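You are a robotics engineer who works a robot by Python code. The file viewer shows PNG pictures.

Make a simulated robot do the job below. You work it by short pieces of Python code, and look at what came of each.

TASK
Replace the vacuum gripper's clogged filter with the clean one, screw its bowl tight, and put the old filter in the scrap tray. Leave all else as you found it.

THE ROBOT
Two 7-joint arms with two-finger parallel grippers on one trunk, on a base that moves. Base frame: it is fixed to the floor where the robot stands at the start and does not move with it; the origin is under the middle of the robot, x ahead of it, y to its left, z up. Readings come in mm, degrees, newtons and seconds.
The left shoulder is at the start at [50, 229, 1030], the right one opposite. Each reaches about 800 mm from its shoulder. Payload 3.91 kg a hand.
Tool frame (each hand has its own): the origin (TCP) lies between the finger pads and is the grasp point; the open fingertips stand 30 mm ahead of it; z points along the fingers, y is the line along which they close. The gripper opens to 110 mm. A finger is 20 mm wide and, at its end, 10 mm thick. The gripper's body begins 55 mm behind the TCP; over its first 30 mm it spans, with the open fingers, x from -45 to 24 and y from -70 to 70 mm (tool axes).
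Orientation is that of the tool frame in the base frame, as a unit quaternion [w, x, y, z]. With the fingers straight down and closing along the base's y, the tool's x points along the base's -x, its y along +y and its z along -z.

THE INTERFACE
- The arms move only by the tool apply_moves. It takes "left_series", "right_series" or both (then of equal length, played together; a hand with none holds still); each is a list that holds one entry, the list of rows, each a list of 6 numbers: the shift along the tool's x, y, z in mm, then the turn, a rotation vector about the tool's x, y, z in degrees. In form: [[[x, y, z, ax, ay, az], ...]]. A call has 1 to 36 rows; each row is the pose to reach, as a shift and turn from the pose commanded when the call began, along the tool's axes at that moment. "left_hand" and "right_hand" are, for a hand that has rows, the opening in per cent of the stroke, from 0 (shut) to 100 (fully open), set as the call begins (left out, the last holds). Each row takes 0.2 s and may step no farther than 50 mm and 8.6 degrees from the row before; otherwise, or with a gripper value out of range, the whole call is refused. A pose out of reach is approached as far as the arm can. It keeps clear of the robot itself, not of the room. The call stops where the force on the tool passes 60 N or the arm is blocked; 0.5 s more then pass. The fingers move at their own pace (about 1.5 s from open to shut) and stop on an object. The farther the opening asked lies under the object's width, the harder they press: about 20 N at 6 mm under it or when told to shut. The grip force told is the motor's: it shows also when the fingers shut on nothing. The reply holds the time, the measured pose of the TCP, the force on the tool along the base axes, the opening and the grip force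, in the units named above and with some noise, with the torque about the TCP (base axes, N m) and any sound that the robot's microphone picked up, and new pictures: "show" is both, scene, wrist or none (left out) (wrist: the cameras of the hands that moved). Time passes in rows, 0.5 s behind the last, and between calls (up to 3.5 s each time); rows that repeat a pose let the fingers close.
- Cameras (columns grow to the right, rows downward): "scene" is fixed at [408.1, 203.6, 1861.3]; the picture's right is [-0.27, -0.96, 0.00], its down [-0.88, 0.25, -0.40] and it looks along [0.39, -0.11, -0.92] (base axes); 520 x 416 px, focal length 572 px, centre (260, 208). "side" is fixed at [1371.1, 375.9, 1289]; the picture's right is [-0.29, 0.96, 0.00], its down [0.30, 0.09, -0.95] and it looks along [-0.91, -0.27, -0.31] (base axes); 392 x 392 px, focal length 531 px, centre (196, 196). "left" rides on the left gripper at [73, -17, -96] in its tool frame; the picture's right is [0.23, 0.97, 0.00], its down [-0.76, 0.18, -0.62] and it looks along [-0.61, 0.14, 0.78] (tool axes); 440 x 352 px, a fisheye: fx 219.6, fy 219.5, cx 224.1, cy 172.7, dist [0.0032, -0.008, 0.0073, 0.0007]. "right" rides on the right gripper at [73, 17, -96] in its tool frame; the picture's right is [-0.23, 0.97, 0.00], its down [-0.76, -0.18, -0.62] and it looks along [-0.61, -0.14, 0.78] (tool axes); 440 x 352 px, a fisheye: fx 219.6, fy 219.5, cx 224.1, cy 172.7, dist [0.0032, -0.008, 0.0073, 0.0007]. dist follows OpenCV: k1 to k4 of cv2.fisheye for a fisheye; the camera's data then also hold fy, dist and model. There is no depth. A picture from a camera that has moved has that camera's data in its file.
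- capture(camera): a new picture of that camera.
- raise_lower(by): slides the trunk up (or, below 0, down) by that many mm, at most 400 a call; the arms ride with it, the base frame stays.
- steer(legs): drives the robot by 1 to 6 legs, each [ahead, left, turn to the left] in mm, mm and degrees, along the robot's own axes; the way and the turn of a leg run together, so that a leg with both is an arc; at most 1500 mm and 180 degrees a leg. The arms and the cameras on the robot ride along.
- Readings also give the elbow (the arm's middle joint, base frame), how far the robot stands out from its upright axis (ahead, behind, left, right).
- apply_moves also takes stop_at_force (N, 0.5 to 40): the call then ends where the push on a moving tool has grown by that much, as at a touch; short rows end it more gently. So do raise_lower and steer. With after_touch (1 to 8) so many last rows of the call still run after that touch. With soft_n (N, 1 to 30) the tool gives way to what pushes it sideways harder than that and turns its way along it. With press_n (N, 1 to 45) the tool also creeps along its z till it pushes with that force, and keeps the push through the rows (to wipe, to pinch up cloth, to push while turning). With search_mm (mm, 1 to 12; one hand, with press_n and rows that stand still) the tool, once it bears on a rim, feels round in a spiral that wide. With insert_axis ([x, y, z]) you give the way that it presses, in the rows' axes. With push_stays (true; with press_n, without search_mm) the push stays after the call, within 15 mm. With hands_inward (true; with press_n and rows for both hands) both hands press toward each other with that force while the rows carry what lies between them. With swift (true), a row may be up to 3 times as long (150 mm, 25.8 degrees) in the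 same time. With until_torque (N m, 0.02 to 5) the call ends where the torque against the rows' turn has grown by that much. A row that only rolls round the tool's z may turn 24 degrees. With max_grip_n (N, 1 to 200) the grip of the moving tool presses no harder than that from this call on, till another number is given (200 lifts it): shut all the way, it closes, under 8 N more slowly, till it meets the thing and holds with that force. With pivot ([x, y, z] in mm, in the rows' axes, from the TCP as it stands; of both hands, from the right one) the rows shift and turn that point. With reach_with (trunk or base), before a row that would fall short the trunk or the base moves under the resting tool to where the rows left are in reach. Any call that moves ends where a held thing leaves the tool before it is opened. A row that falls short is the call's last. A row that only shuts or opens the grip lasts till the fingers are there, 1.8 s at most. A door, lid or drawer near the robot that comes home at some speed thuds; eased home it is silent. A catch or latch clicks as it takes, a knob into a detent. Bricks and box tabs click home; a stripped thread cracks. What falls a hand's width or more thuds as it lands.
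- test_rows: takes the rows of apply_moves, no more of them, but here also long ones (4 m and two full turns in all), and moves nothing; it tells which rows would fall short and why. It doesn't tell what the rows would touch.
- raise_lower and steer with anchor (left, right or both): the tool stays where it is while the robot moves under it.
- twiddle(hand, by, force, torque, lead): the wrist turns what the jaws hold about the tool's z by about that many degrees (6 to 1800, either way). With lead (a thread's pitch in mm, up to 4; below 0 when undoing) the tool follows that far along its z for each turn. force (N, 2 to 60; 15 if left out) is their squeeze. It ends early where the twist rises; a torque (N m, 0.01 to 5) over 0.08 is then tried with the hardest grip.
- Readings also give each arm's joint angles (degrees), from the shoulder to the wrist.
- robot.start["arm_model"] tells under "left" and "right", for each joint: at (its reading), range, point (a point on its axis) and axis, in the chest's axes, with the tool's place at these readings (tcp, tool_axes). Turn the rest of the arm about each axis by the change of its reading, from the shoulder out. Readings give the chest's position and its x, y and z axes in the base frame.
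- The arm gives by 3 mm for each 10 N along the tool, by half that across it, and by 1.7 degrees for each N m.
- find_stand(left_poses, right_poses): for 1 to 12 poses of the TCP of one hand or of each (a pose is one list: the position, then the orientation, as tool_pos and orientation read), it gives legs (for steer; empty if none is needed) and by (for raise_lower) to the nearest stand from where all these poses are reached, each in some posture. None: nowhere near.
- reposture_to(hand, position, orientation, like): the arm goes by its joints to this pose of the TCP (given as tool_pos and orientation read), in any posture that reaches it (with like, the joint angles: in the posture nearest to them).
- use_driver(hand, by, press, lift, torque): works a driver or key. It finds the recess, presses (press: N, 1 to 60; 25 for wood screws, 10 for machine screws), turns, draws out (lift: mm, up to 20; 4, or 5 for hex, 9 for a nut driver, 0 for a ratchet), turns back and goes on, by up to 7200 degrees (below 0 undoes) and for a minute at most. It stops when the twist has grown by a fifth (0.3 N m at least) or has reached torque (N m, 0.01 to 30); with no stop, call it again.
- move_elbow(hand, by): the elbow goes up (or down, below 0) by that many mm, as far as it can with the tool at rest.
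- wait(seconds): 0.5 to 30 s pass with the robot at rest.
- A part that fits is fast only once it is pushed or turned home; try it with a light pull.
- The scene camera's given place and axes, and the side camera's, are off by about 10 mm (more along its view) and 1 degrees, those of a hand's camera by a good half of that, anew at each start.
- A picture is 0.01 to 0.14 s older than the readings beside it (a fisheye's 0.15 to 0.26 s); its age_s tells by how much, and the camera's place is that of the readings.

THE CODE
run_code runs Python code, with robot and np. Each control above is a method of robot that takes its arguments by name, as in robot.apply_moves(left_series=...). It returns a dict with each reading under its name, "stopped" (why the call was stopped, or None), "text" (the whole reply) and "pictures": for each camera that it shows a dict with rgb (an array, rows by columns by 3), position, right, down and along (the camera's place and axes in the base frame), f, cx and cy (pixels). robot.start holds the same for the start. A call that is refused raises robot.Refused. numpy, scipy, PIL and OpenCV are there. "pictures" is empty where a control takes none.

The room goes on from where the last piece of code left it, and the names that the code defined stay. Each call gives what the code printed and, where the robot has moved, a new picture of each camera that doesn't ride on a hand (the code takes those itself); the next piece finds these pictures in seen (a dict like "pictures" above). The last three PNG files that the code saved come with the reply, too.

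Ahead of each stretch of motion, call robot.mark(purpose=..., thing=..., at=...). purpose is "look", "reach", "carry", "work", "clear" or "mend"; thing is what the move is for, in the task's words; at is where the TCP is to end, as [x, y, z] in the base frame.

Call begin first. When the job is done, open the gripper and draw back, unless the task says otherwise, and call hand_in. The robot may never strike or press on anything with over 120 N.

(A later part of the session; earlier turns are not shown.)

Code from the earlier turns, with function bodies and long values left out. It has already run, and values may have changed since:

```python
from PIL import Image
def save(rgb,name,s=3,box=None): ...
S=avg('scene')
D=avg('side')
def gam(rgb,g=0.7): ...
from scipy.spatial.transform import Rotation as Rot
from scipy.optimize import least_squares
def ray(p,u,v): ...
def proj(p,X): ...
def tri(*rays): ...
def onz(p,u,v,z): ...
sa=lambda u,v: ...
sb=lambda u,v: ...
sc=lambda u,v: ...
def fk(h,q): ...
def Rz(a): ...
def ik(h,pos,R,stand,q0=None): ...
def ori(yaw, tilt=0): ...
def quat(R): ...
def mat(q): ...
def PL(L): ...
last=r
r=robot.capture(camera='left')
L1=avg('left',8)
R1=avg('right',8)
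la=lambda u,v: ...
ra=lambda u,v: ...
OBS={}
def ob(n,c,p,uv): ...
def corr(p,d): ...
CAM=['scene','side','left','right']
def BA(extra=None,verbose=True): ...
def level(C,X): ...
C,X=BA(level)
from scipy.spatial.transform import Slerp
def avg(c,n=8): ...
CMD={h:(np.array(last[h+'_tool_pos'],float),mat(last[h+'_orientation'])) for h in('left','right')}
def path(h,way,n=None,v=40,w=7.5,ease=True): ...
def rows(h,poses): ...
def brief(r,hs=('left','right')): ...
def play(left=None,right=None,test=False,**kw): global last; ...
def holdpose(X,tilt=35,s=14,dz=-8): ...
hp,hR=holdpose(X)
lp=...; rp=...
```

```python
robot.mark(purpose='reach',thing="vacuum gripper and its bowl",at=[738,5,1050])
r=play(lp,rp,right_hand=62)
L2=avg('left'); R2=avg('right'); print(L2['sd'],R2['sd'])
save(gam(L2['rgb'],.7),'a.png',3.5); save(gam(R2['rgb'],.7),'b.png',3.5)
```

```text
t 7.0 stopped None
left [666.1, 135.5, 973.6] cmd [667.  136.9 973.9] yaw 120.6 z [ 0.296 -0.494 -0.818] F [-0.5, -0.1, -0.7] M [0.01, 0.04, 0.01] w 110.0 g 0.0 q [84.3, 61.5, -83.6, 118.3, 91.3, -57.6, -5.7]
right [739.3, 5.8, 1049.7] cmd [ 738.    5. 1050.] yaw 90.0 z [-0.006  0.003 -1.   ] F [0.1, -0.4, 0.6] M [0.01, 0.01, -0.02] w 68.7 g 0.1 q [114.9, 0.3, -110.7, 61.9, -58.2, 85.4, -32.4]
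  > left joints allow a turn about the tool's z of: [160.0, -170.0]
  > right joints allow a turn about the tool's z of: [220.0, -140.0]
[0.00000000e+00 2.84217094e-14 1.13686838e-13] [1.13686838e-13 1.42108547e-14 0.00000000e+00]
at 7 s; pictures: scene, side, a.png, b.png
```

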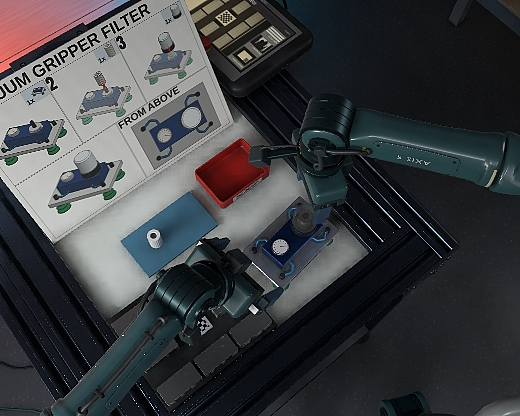

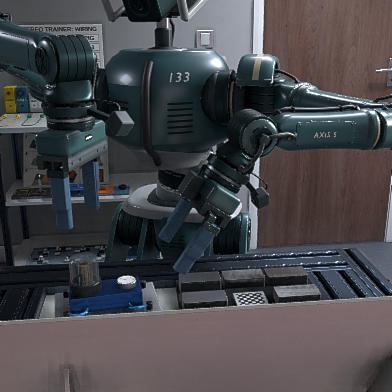

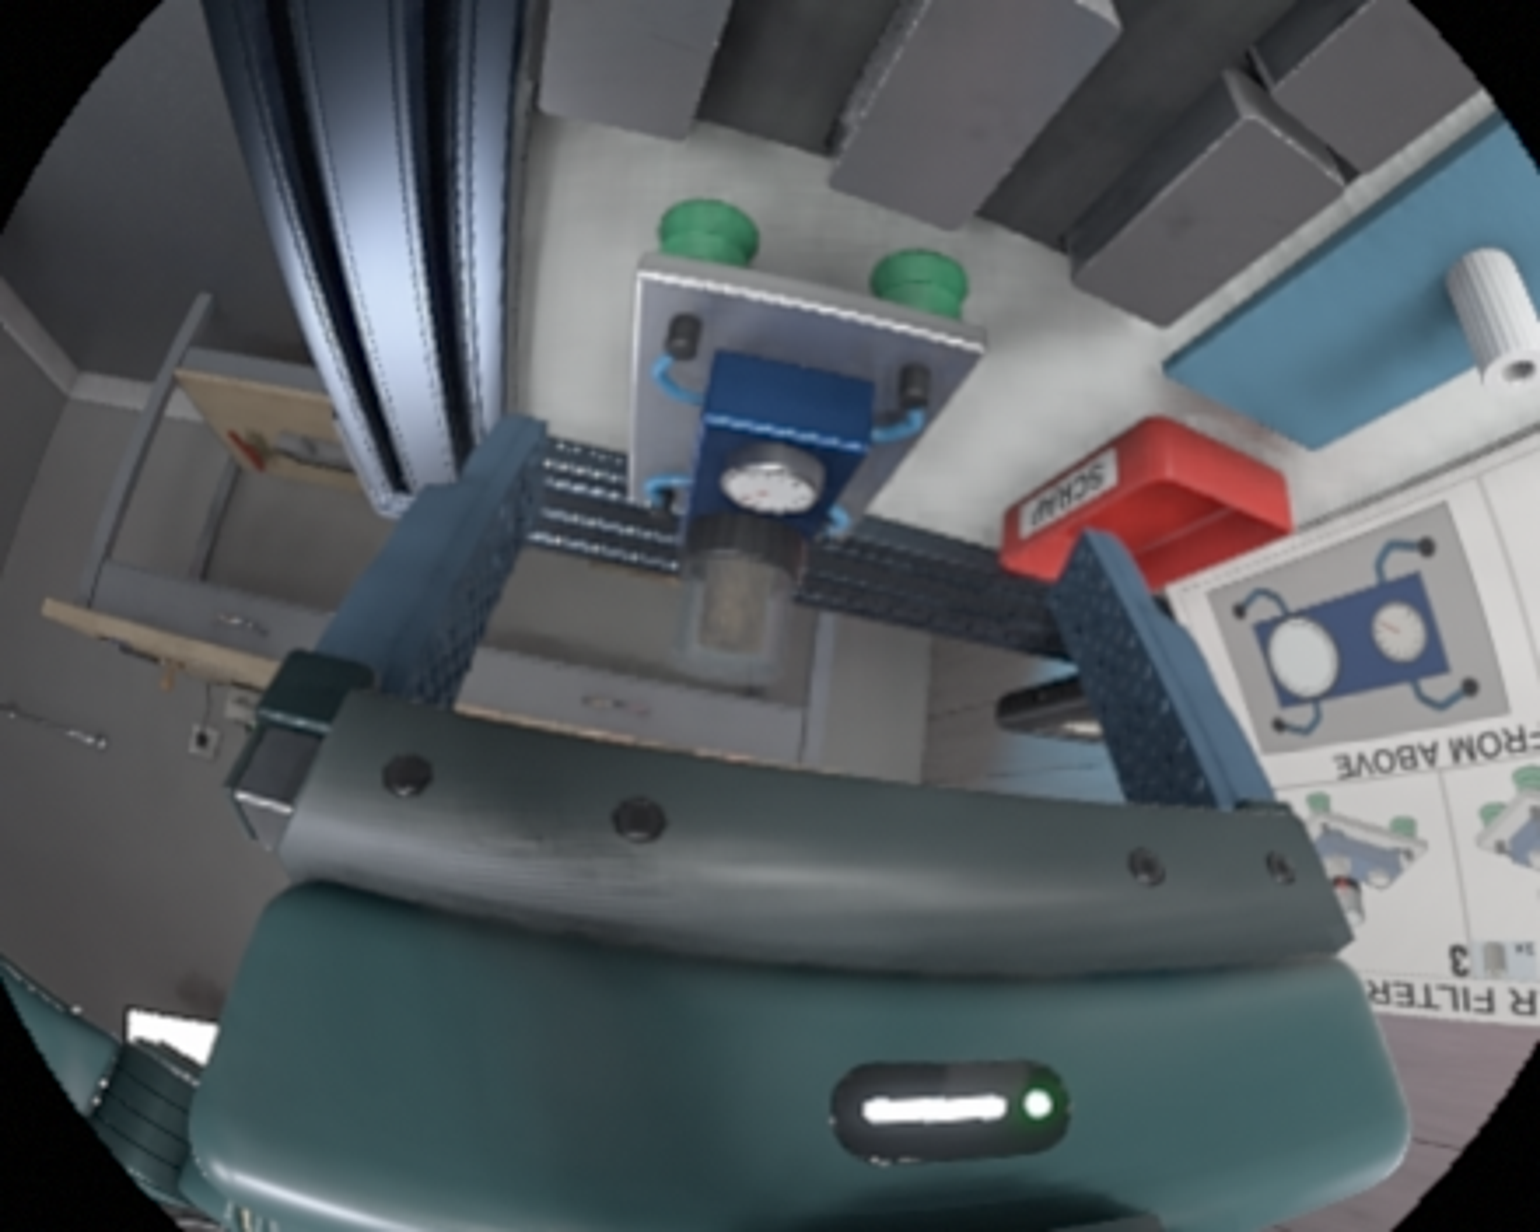

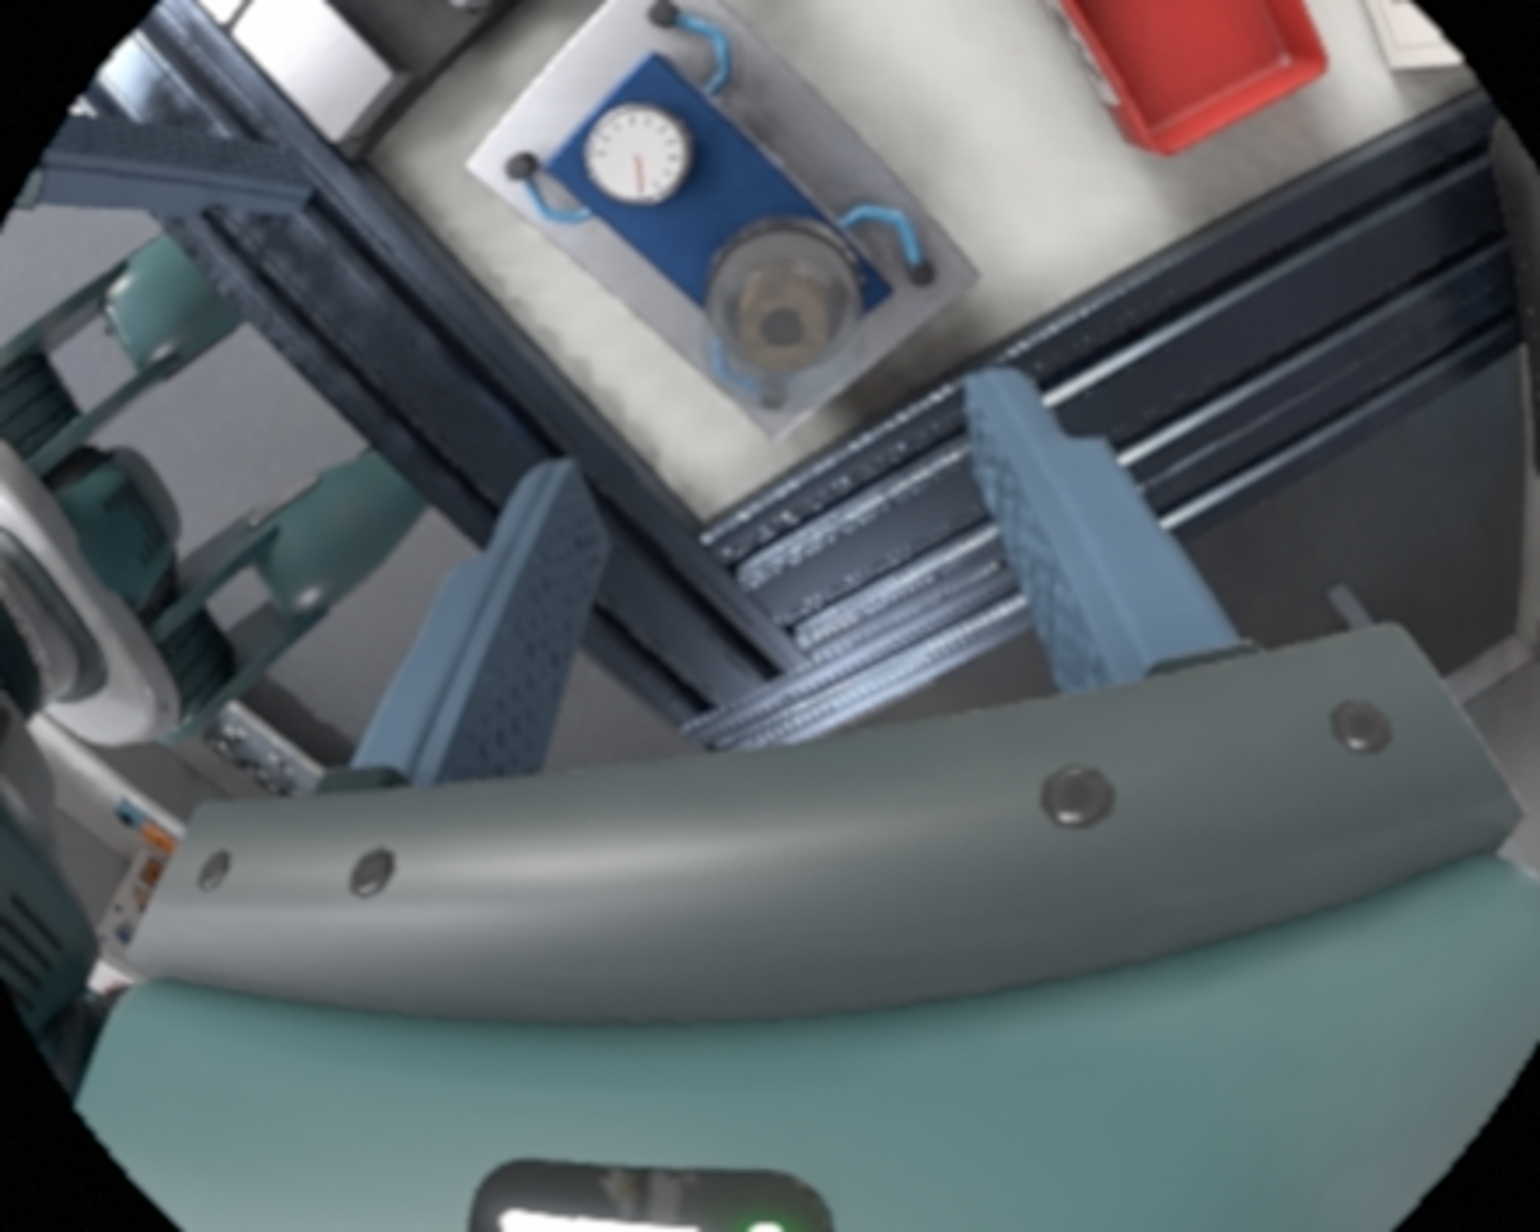

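```python
D2=avg('side'); S2=avg('scene')
save(gam(L2['rgb'],.8),'a.png',8,(130,45,330,205)); save(gam(R2['rgb'],.8),'b.png',8,(125,0,325,175)); save(gam(D2['rgb'],.7),'c.png',8,(45,160,235,300))
print(L2['position'],R2['position'])
for h,p in(('left',L2),('right',R2)):
    R=mat(last[h+'_orientation']); print(h,R.T@(p['position']-last[h+'_tool_pos']))
```

```text
[ 594.5  224.2 1010.7] [ 755.6   79.6 1146.3]
left [ 70.87616257 -16.18692459 -95.31638396]
right [ 74.07309975  15.75380051 -96.4815198 ]
at 7 s; pictures: a.png, b.png, c.png
```

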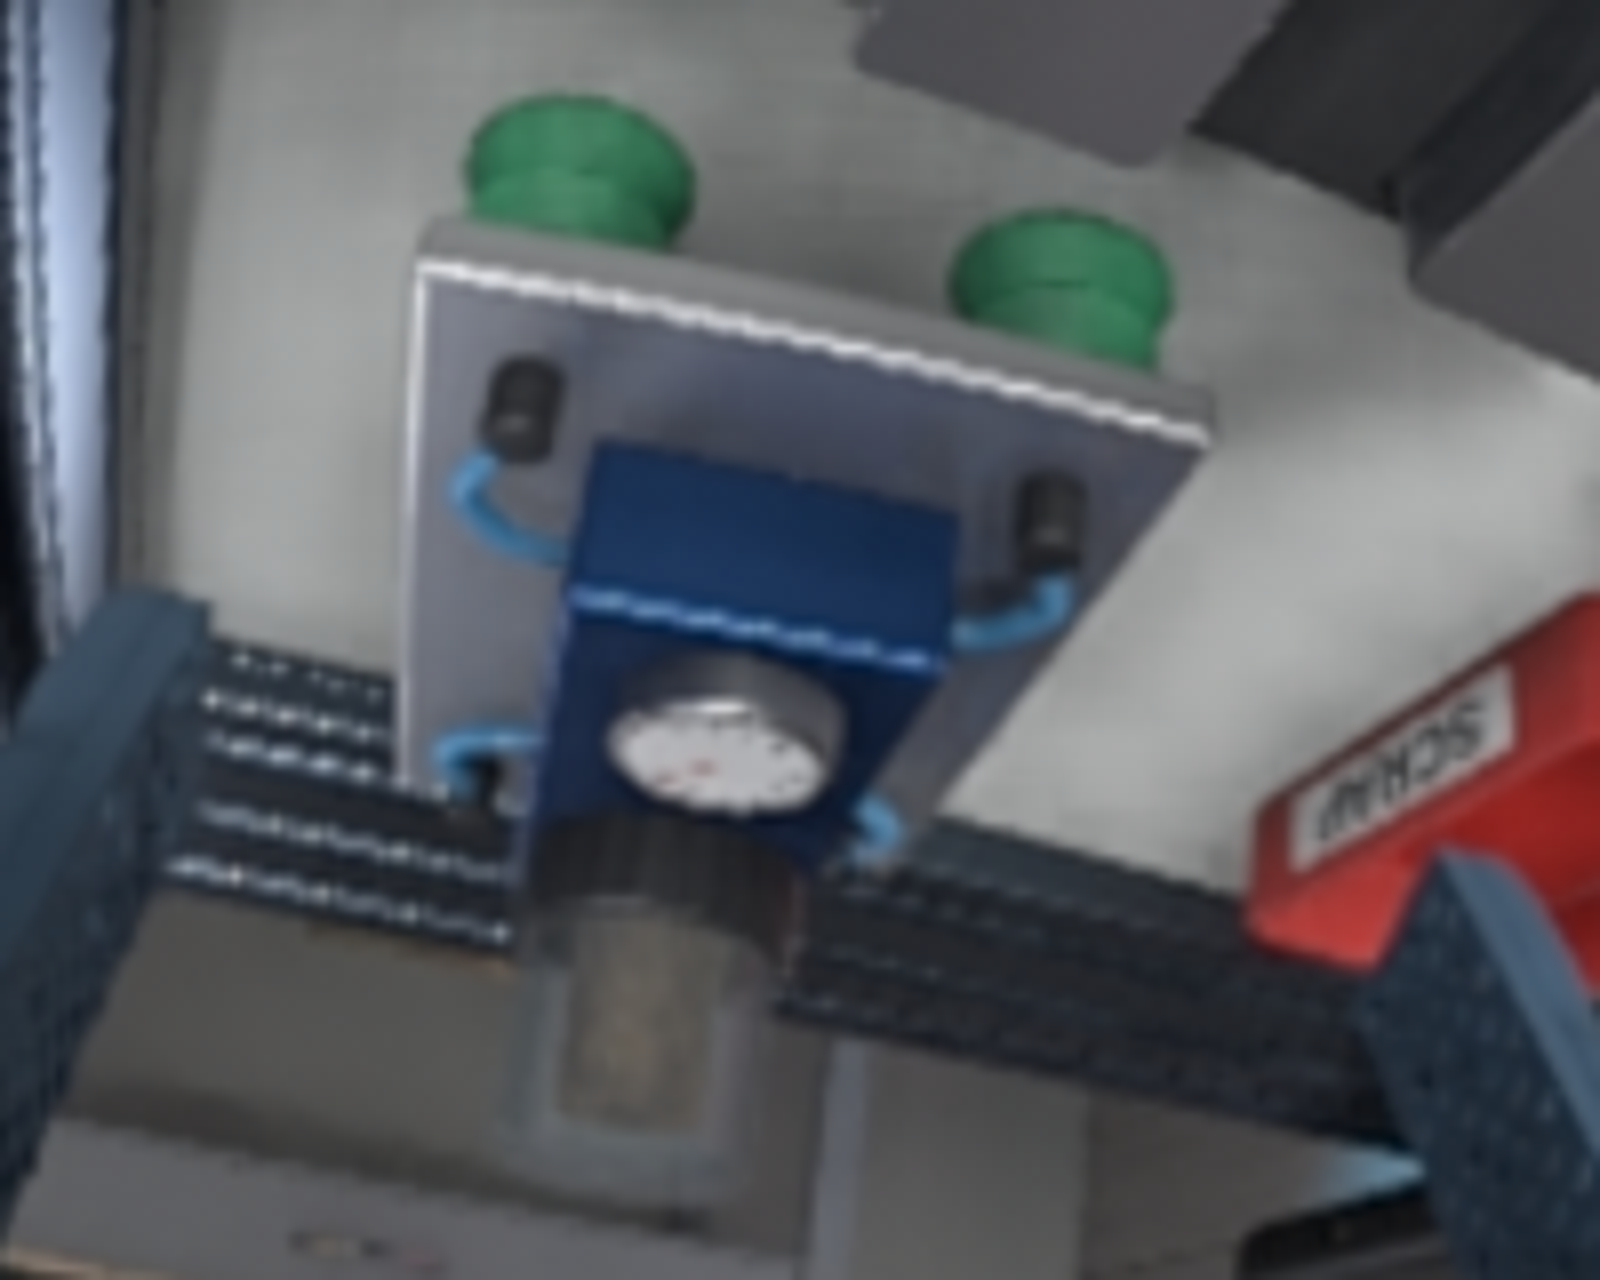

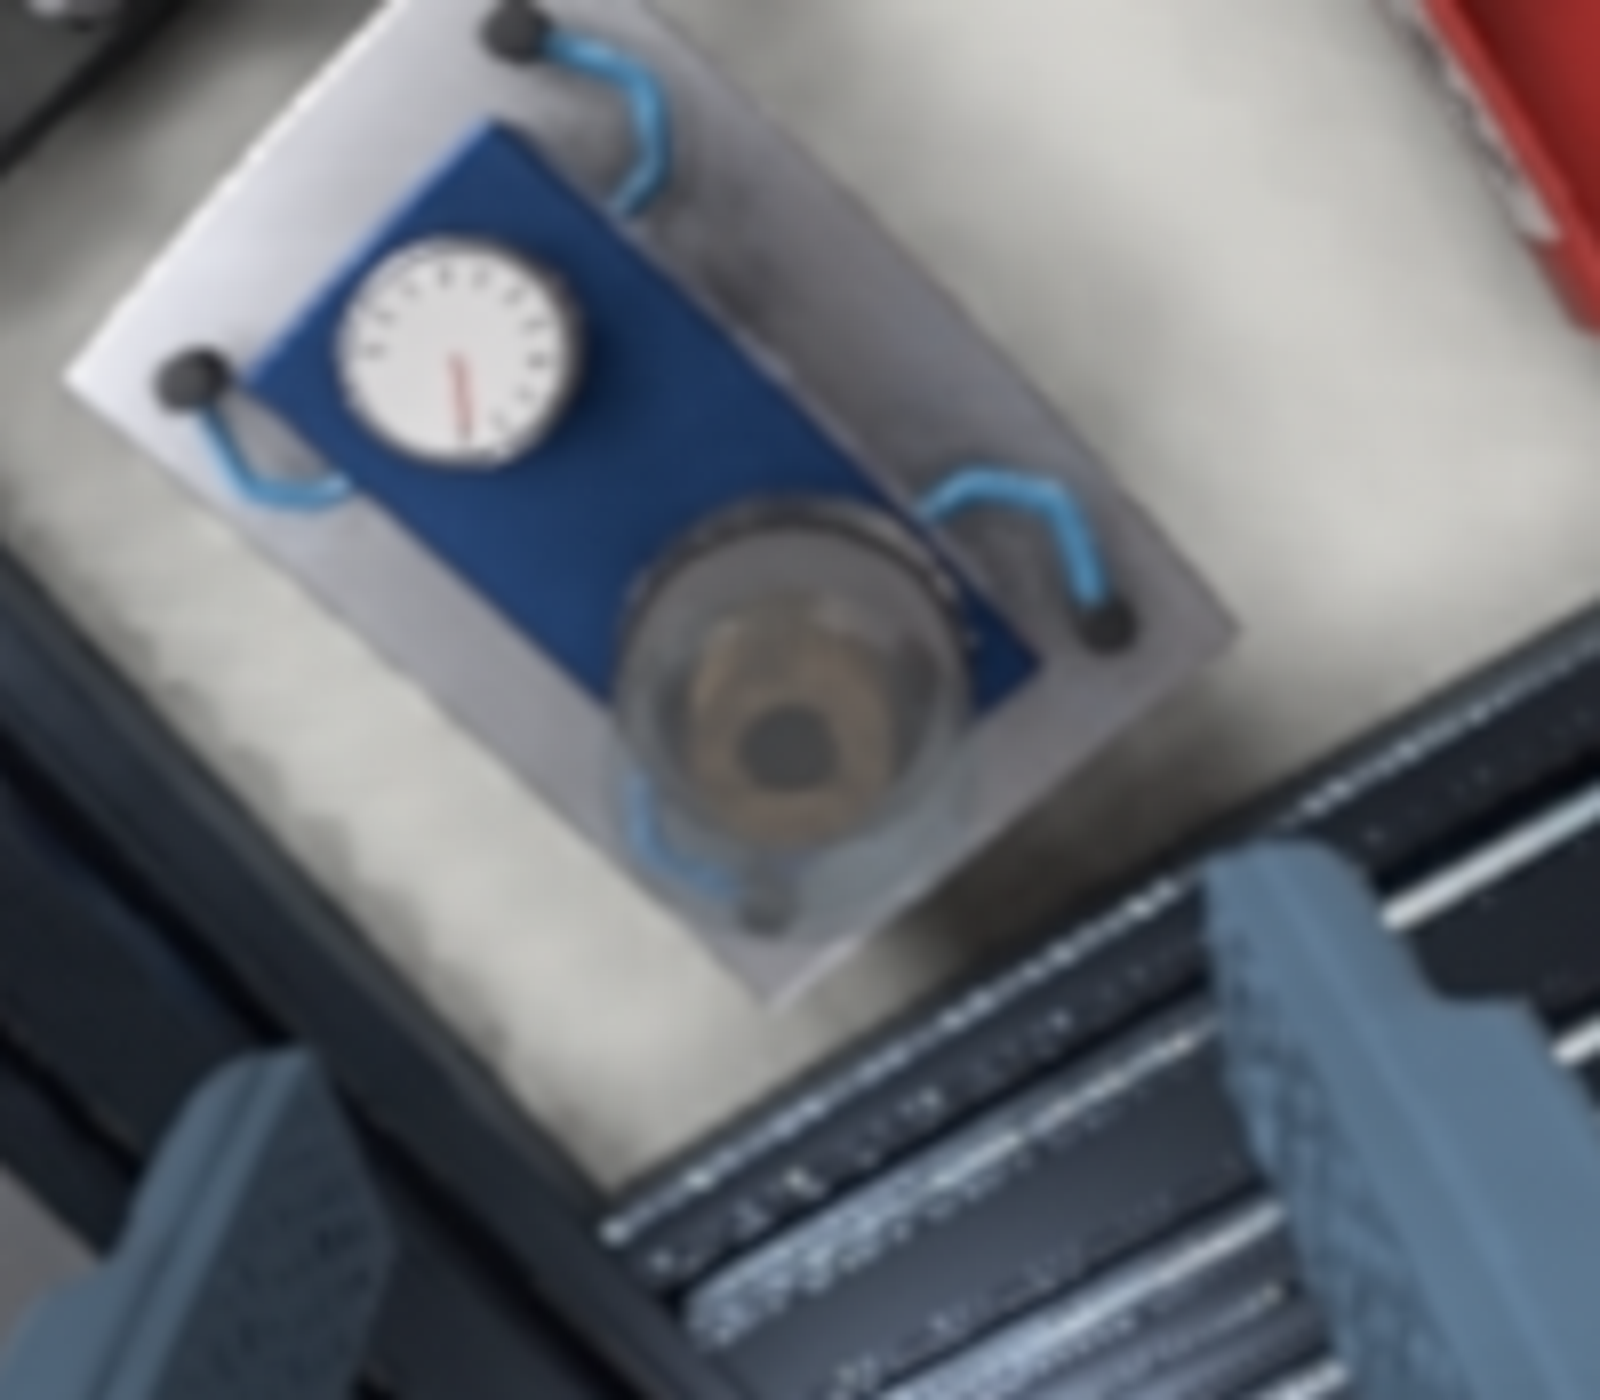

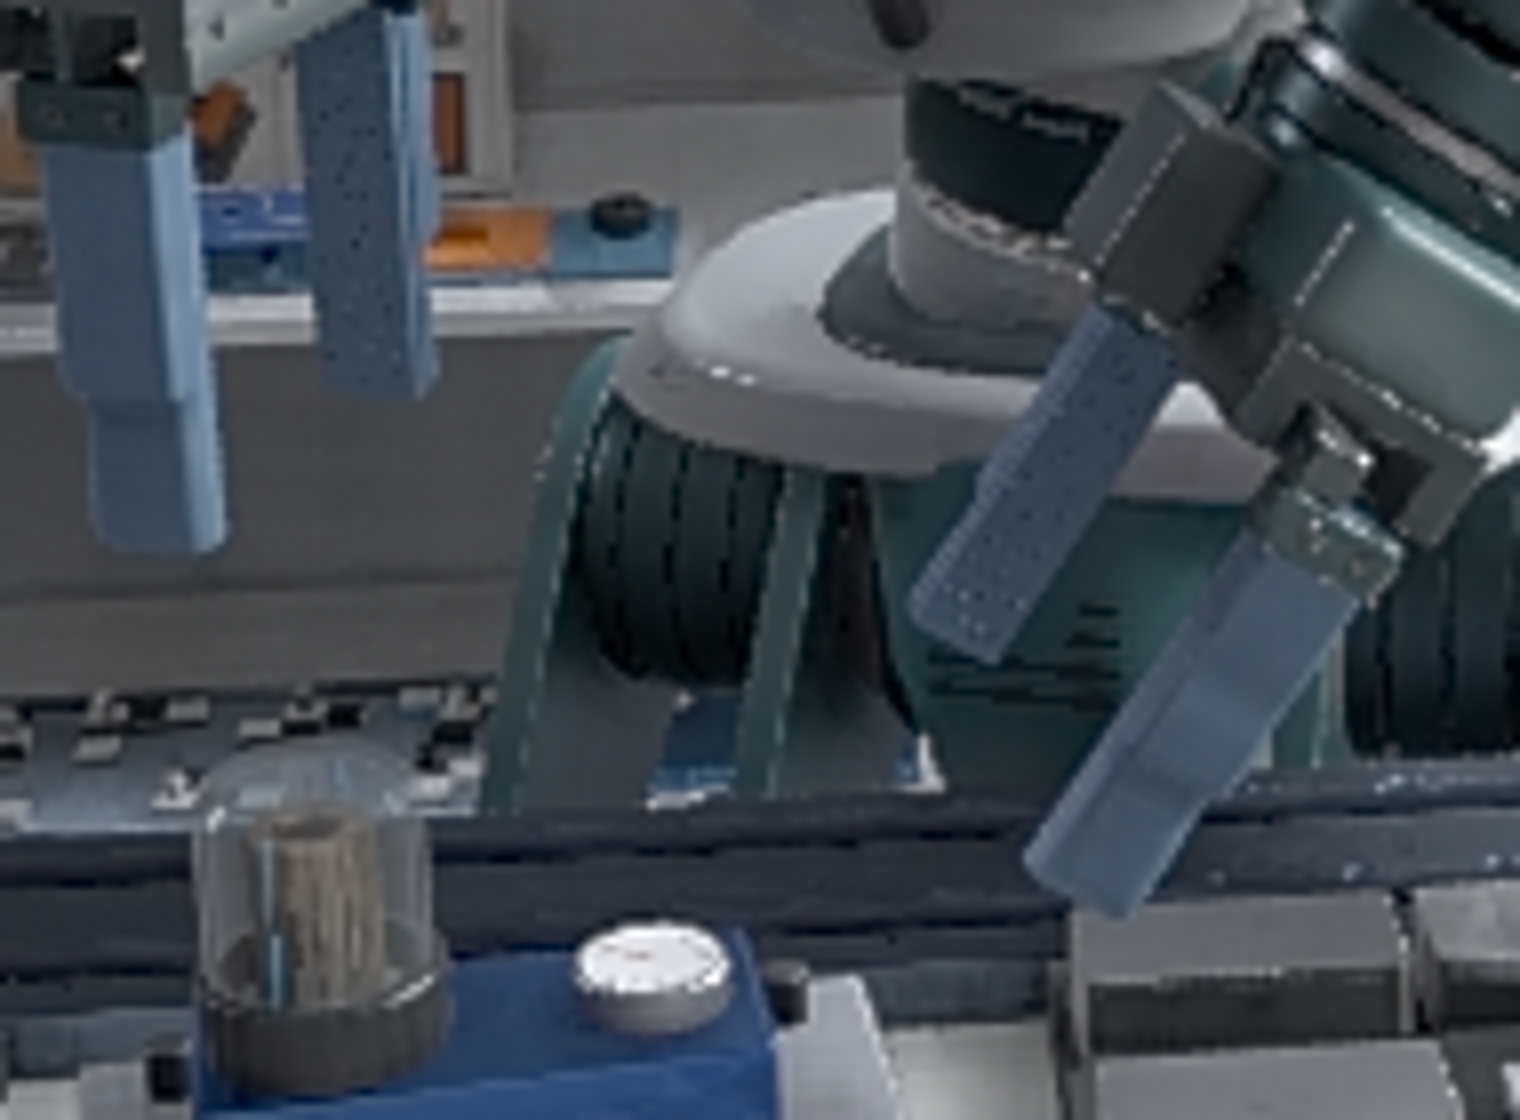

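```python
MOUNT={'left':np.array([73,-17,-96.]),'right':np.array([73,17,-96.])}
def fixcam(h,p):
    """average reading, camera-derived and commanded place; attach tool pose"""
    R=mat(last[h+'_orientation']); t=(np.array(last[h+'_tool_pos'])+p['position']-R@MOUNT[h]+CMD[h][0])/3
    p['position']=t+R@MOUNT[h]; p['t']=t; p['R']=R; return p
fixcam('left',L2); fixcam('right',R2)
la=lambda u,v:(130+u/8,45+v/8); ra=lambda u,v:(125+u/8,v/8); da=lambda u,v:(45+u/8,160+v/8)
for n,a in [('pNH',(418,266)),('pFH',(1212,442)),('bNH',(568,598)),('bFH',(946,666)),('gauge',(722,757)),('oldtop',(630,1122))]: ob(n,'left',L2,la(*a))
for n,a in [('newtop',(1521,370)),('m3',(1166,368)),('m2',(1312,450))]: ob(n,'left',L2,(a[0]/3.5,a[1]/3.5))
for n,a in [('pNH',(63,378)),('pNL',(770,1012)),('pFL',(1240,632)),('bFH',(490,120)),('bNH',(243,385)),('gauge',(457,354)),('oldtop',(788,748))]: ob(n,'right',R2,ra(*a))
KN=[]
def kn(c,p,hp,tp,uv,s=.8): KN.append((c,p,hp['t']+hp['R']@np.array(tp,float),np.array(uv),s))
kn('left',L2,L2,(10,-55,30),la(212,603)); kn('left',L2,L2,(10,55,30),la(1443,848)); kn('left',L2,L2,(-10,55,30),la(1357,1005),1.5)
kn('right',R2,R2,(10,-34.2,30),ra(308,1047)); kn('right',R2,R2,(-10,-34.2,30),ra(393,1240),1.5); kn('right',R2,R2,(10,34.2,30),ra(1203,860))
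kn('side',D2,R2,(0,44.2,30),da(148,550)); kn('side',D2,R2,(0,-34.2,30),da(370,402)); kn('side',D2,L2,(0,65,30),da(1088,897)); kn('side',D2,L2,(0,-55,30),da(953,643))
def ext(C,X): return np.r_[level(C,X),np.concatenate([(proj(corr(p,C[c]),P_)[0]-uv)/s for c,p,P_,uv,s in KN])]
C,X=BA(level)
for c,p,P_,uv,s in KN: print(c,(proj(p,P_)[0]-uv).round(1),(proj(corr(p,C[c]),P_)[0]-uv).round(1))
C,X=BA(ext)
for c,p,P_,uv,s in KN: print(c,(proj(corr(p,C[c]),P_)[0]-uv).round(1))
```

```text
scene [ 0.93  3.65 15.03 -0.56  1.05 -0.22]
side [-0.32  2.08 -2.19 -0.34 -0.22  0.57]
left [-4.38 -3.17 -8.48 -0.11 -0.14  0.61]
right [ 2.18  1.71  7.38 -0.41 -0.04  0.01]
pFH [728.8 126.5 877.9] [1.3 1.5 2.2] [0.4, 0.2, 0.5, 0.3]
pNH [644.8  77.3 877.8] [1.  1.4 2.2] [0.4, 0.4, 0.3, 0.5, 0.2, 0.2]
pNL [722.3 -56.8 877.9] [1.  1.2 2.3] [0.5, 0.1, 0.9, 0.7, 0.6]
pFL [807.3  -7.2 877.9] [1.2 1.2 2.3] [0.3, 0.3, 0.1]
gauge [709.9  62.1 911.7] [1.  1.4 2.2] [0.2, 0.1, 2.3, 0.2, 0.4]
oldtop [741.    9.8 947.6] [1.  1.3 2.2] [0.1, 0.4, 0.4, 0.2]
bFH [721.2  91.  903. ] [1.1 1.4 2.2] [0.2, 0.5, 0.1, 0.4, 0.2]
bNH [679.8  67.  903.8] [1.  1.4 2.2] [0.4, 0.4, 1.5, 0.3, 0.3]
m1 [819.3 332.7 849.3] [2.2 2.6 2.8] [0.1, 0.3, 0.3]
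m2 [885.5 187.7 849.4] [2.4 2.  2.8] [0.2, 0.5, 0.5]
m3 [803.3 152.8 849.2] [1.9 1.8 2.8] [0.3, 0.1, 0.3]
m4 [737.5 295.9 849.3] [1.9 2.3 2.8] [0.2, 0.5, 0.3]
newtop [798.9 270.2 886.8] [2.2 2.2 2.9] [0.2, 0.6, 0.0, 0.2]
chk [630.7 239.6 863.4] [1.5 1.9 2.8] [0.6, 0.1, 0.5, 0.1]
left [-12.6  -5.4] [-2.6  2.2]
left [-7.1 -3.5] [-5.2  0.9]
left [-7.3 -1.2] [-4.8  1.8]
right [7.2 9.4] [1.5 3.7]
right [6.4 8.5] [1.4 4.1]
right [-2.9 11.6] [-3.8  4.3]
side [-3.8  2.4] [-0.6 -1.2]
side [-4.2  1.8] [-1.4 -1.8]
side [-5.5  3.6] [-2.4 -1.1]
side [-3.9  3. ] [-1.1 -1.3]
scene [ 2.23  3.66 22.73 -0.6   1.18 -0.21]
side [-1.96  0.66  2.94 -0.4  -0.29  0.62]
left [-6.73 -1.42 -5.27  0.3  -0.3   0.65]
right [ 1.24  3.97 12.02 -0.1   0.04 -0.1 ]
pFH [727.6 123.2 878.6] [0.8 0.7 0.7] [0.4, 0.2, 0.5, 0.2]
pNH [644.3  74.3 878.5] [0.5 0.6 0.7] [0.4, 0.4, 0.2, 0.4, 0.3, 0.1]
pNL [721.3 -58.6 878.7] [0.7 0.7 0.8] [0.4, 0.4, 1.0, 0.7, 0.5]
pFL [805.2  -9.2 878.6] [0.7 0.7 0.9] [0.2, 0.5, 0.1]
gauge [708.7  59.1 912.1] [0.5 0.6 0.7] [0.1, 0.2, 2.1, 0.1, 0.5]
oldtop [739.5   7.3 947.6] [0.5 0.6 0.7] [0.1, 0.3, 0.2, 0.2]
bFH [719.9  87.9 903.6] [0.5 0.6 0.7] [0.2, 0.5, 0.4, 0.5, 0.1]
bNH [678.9  64.  904.3] [0.5 0.6 0.7] [0.3, 0.5, 1.9, 0.4, 0.4]
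m1 [817.2 327.4 850.1] [1.7 1.5 1.5] [0.2, 0.4, 0.4]
m2 [882.8 183.6 850.2] [1.9 1.1 1.5] [0.2, 0.6, 0.5]
m3 [801.4 149.1 850. ] [1.5 0.9 1.5] [0.4, 0.1, 0.3]
m4 [736.3 291.1 850.1] [1.4 1.3 1.6] [0.2, 0.4, 0.3]
newtop [796.7 265.3 888.5] [1.7 1.1 1.4] [0.2, 0.7, 0.2, 0.2]
chk [630.5 235.7 864.4] [1.1 1.  1.4] [0.5, 0.1, 0.6, 0.1]
left [-0. -0.]
left [-0.3 -0.4]
left [-0.1  1. ]
right [ 0.9 -0. ]
right [1.  1.4]
right [-0.9 -0.1]
side [ 0.4 -0.3]
side [-0.3 -1.1]
side [-0.6 -0.1]
side [ 0.5 -0.6]
at 7 s; pictures: none, as the robot has not moved
```

```python
from PIL import ImageDraw
def overlay(p,c,curves,name,box,s=8,g=.8):
    q=corr(p,C[c]); im=Image.fromarray(gam(p['rgb'],g).astype(np.uint8)).crop(box); im=im.resize((int(im.width*s),int(im.height*s)),Image.BICUBIC); d=ImageDraw.Draw(im)
    for cv,col in curves:
        for a,b in (proj(q,np.array(cv,float))-box[:2])*s: d.ellipse([a-1.5,b-1.5,a+1.5,b+1.5],fill=col)
    im.save(name)
def circ(c,r,z,n=48): t=np.linspace(0,2*np.pi,n,endpoint=False); return np.stack([c[0]+r*np.cos(t),c[1]+r*np.sin(t),z+0*t],1)
B=X['oldtop'][:2]
cv=[(circ(B,23,904.5),'red'),(circ(B,23,919),'yellow'),(circ(B,21,957),'lime'),(circ(B,12,947.6),'cyan')]
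overlay(R2,'right',cv,'a.png',(180,40,270,130),12); overlay(D2,'side',cv,'b.png',(55,240,125,310),14); overlay(L2,'left',cv,'c.png',(180,130,250,205),12)
Lc=corr(L2,C['left']); Rc=corr(R2,C['right']); Sc=corr(S,C['scene']); L1c=corr(L1,C['left']); R1c=corr(R1,C['right'])
print('frame inner edge at table',onz(Lc,505/3.5,420/3.5,848),onz(Lc,535/3.5,120/3.5,848),onz(Rc,705/3.5,515/3.5,848),onz(Rc,380/3.5,170/3.5,848))
print('frame corner top',tri(ray(Sc,1378/3,735/3),ray(R1c,585/3,312/3),ray(L1c,133/3,205/3)))
print('brick',tri(ray(Lc,1165/3.5,325/3.5),ray(Sc,*sc(820,955))),tri(ray(Lc,1073/3.5,278/3.5),ray(Sc,*sc(922,1055))))
print('tray',tri(ray(Sc,*sc(900,578)),ray(Lc,1165/3.5,478/3.5),ray(L1c,95+700/8,65+803/8)),tri(ray(Sc,*sc(1050,62)),ray(Rc,1325/3.5,65/3.5),ray(L1c,95+465/8,65+1027/8)))
hp,hR=holdpose(X); print(hp,np.degrees(np.arctan2(hR[1,0],hR[0,0])),np.linalg.norm(X['pFH']-X['pNH']))
for y in(-55,-65,55,65): print(y,(hp+hR@[10,y,30]).round(),(hp+hR@[-10,y,30]).round())
```

```text
frame inner edge at table [663.9 -92.  848. ] [600.8  76.8 848. ] [ 678.  -101.4  848. ] [596.2  87.6 848. ]
frame corner top (array([ 644.1, -265.6,  855.1]), [2.4, 2.7, 1.6])
brick (array([748.1, 170.5, 876. ]), [0.6, 0.6]) (array([721.5, 155.5, 872.1]), [0.7, 0.7])
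tray (array([833.7, 131.1, 873.7]), [0.7, 0.7, 0.7]) (array([959.6,  61.1, 865.9]), [0.5, 1.0, 0.7])
[684.32969285 101.48723216 895.1379568 ] 120.24469387370556 96.66436408166214
-55 [641.  66. 865.] [650.  52. 876.]
-65 [633.  61. 865.] [641.  47. 876.]
55 [736. 121. 865.] [745. 107. 876.]
65 [745. 126. 865.] [753. 112. 876.]
at 7 s; pictures: a.png, b.png, c.png
```

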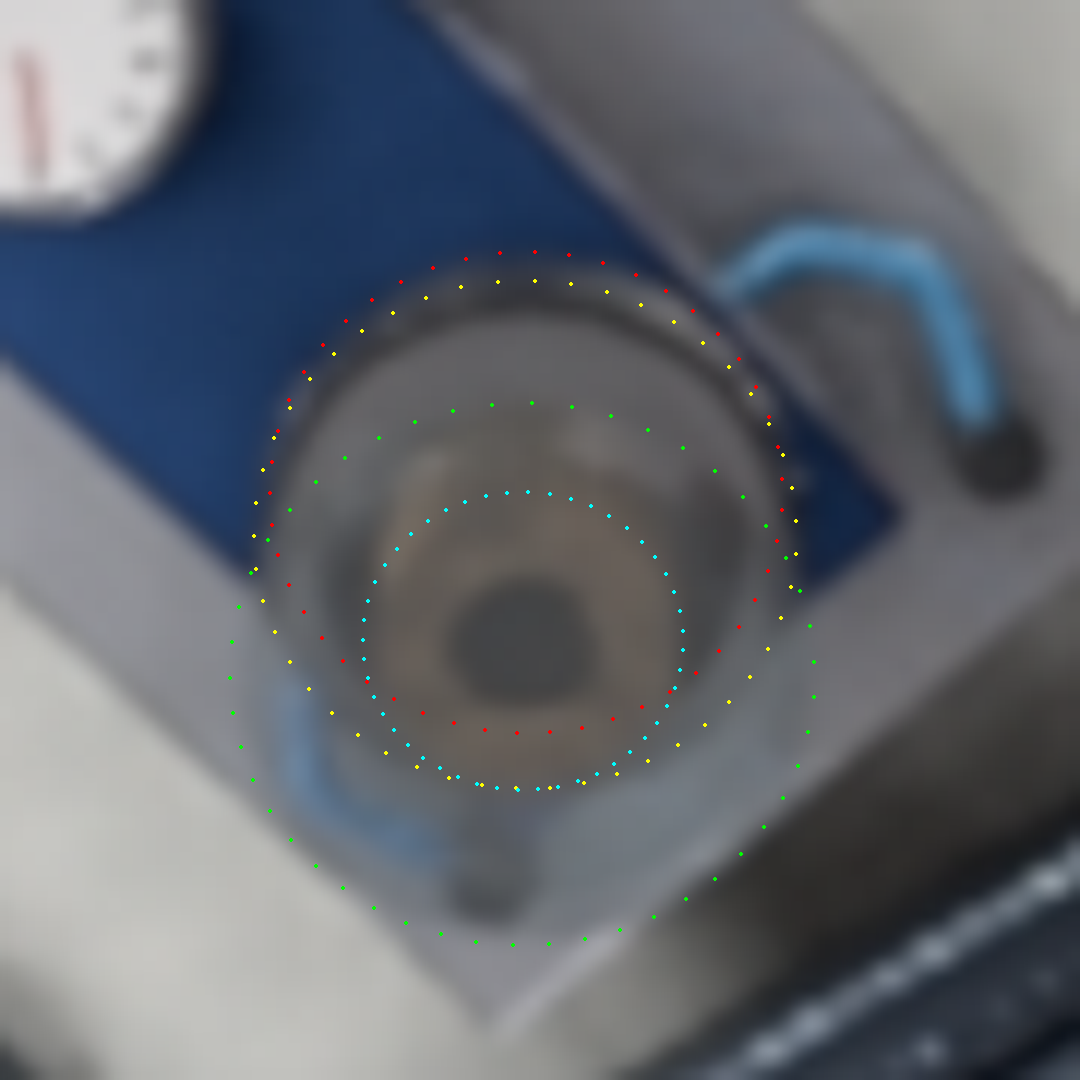

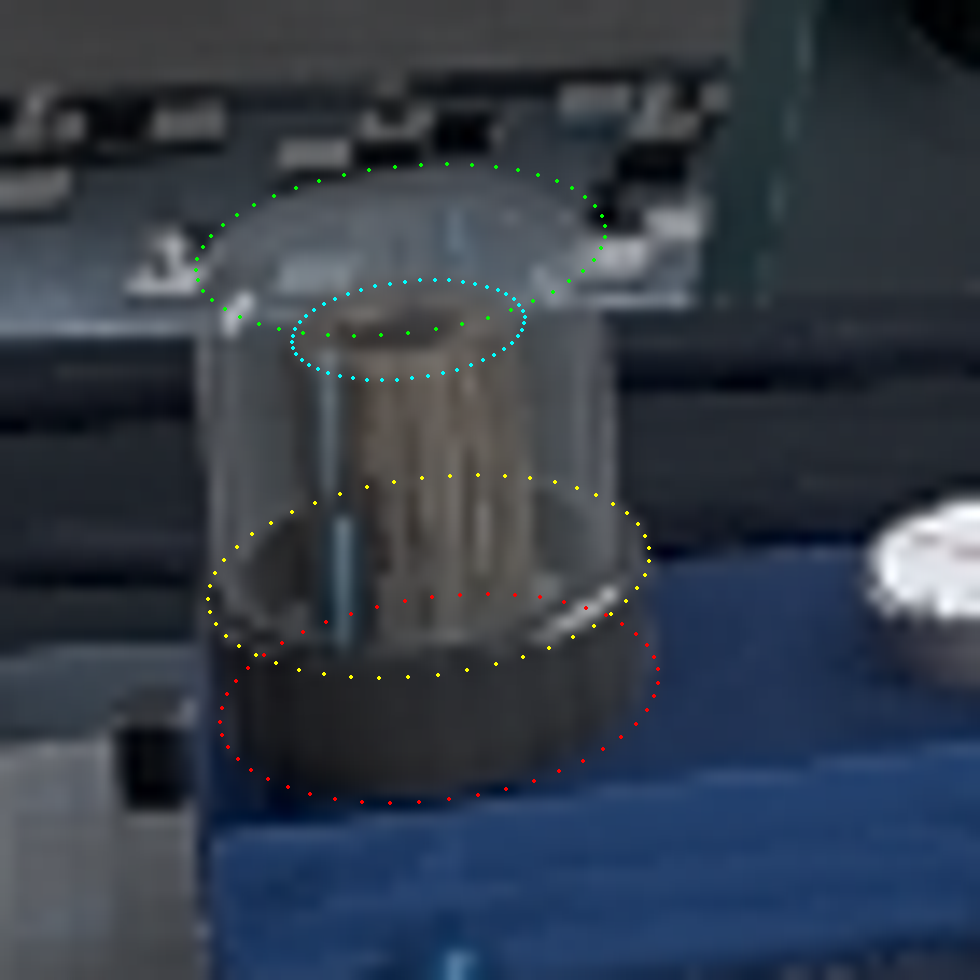

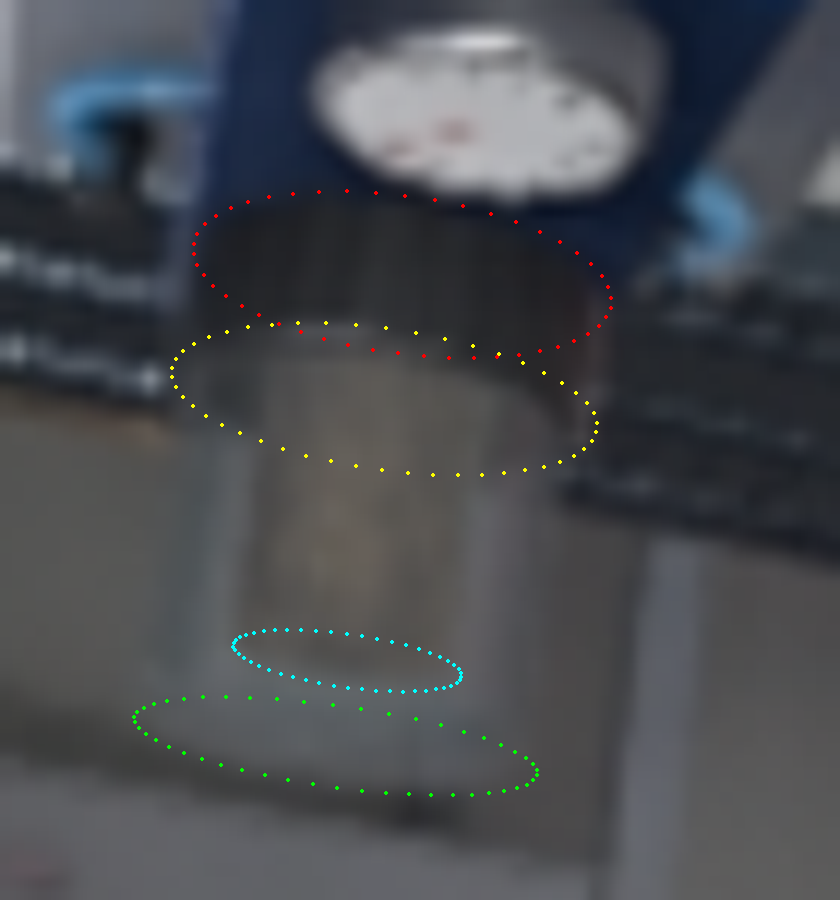

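```python
oL=L2['t']-CMD['left'][0]; oR=R2['t']-CMD['right'][0]; print(oL,oR)
robot.mark(purpose='reach',thing="vacuum gripper and its bowl",at=[739.5,7.3,955])
lp=path('left',[(hp-oL-22*hR[:,2]+[0,0,8],hR),(hp-oL,hR)],n=7,v=20)
rp=path('right',[(np.r_[B,1000]-oR,ori(90)),(np.r_[B,955]-oR,ori(90))],n=7,v=20); print(len(lp),len(rp))
r=play(lp,rp)
L3=fixcam('left',avg('left')); R3=fixcam('right',avg('right')); D3=avg('side')
pc=[(np.array([X[k] for k in('pFH','pNH','pNL','pFL','bFH','bNH','gauge','oldtop')]),'red')]
cv=[(circ(B,23,905),'red'),(circ(B,23,921),'yellow'),(circ(B,21,955),'lime'),(circ(B,12,947.6),'cyan')]
overlay(L3,'left',pc,'a.png',(110,60,360,240),6); overlay(R3,'right',cv,'b.png',(130,70,330,240),7); save(gam(D3['rgb']),'c.png',6,(20,150,240,330))
```

```text
[ 0.00805546 -1.41152015  0.03569783] [ 0.45218444  0.89057445 -0.03613455]
7 7
t 8.8 stopped None
left [684.7, 102.2, 894.5] cmd [684.3 102.9 895.1] yaw 120.2 z [ 0.293 -0.494 -0.819] F [0.7, 0.7, -0.1] M [-0.04, 0.0, -0.01] w 110.0 g 0.1 q [78.4, 53.6, -90.3, 112.6, 81.3, -48.7, -2.9]
right [740.0, 6.9, 956.1] cmd [739.    6.4 955. ] yaw 90.3 z [-0.003 -0.    -1.   ] F [-0.1, -0.2, 0.3] M [0.03, 0.0, 0.0] w 68.7 g 0.0 q [107.0, 0.4, -114.5, 65.6, -63.5, 76.3, -29.9]
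  > left joints allow a turn about the tool's z of: [170.0, -180.0]
  > right joints allow a turn about the tool's z of: [210.0, -140.0]
at 9 s; pictures: scene, side, a.png, b.png, c.png
```

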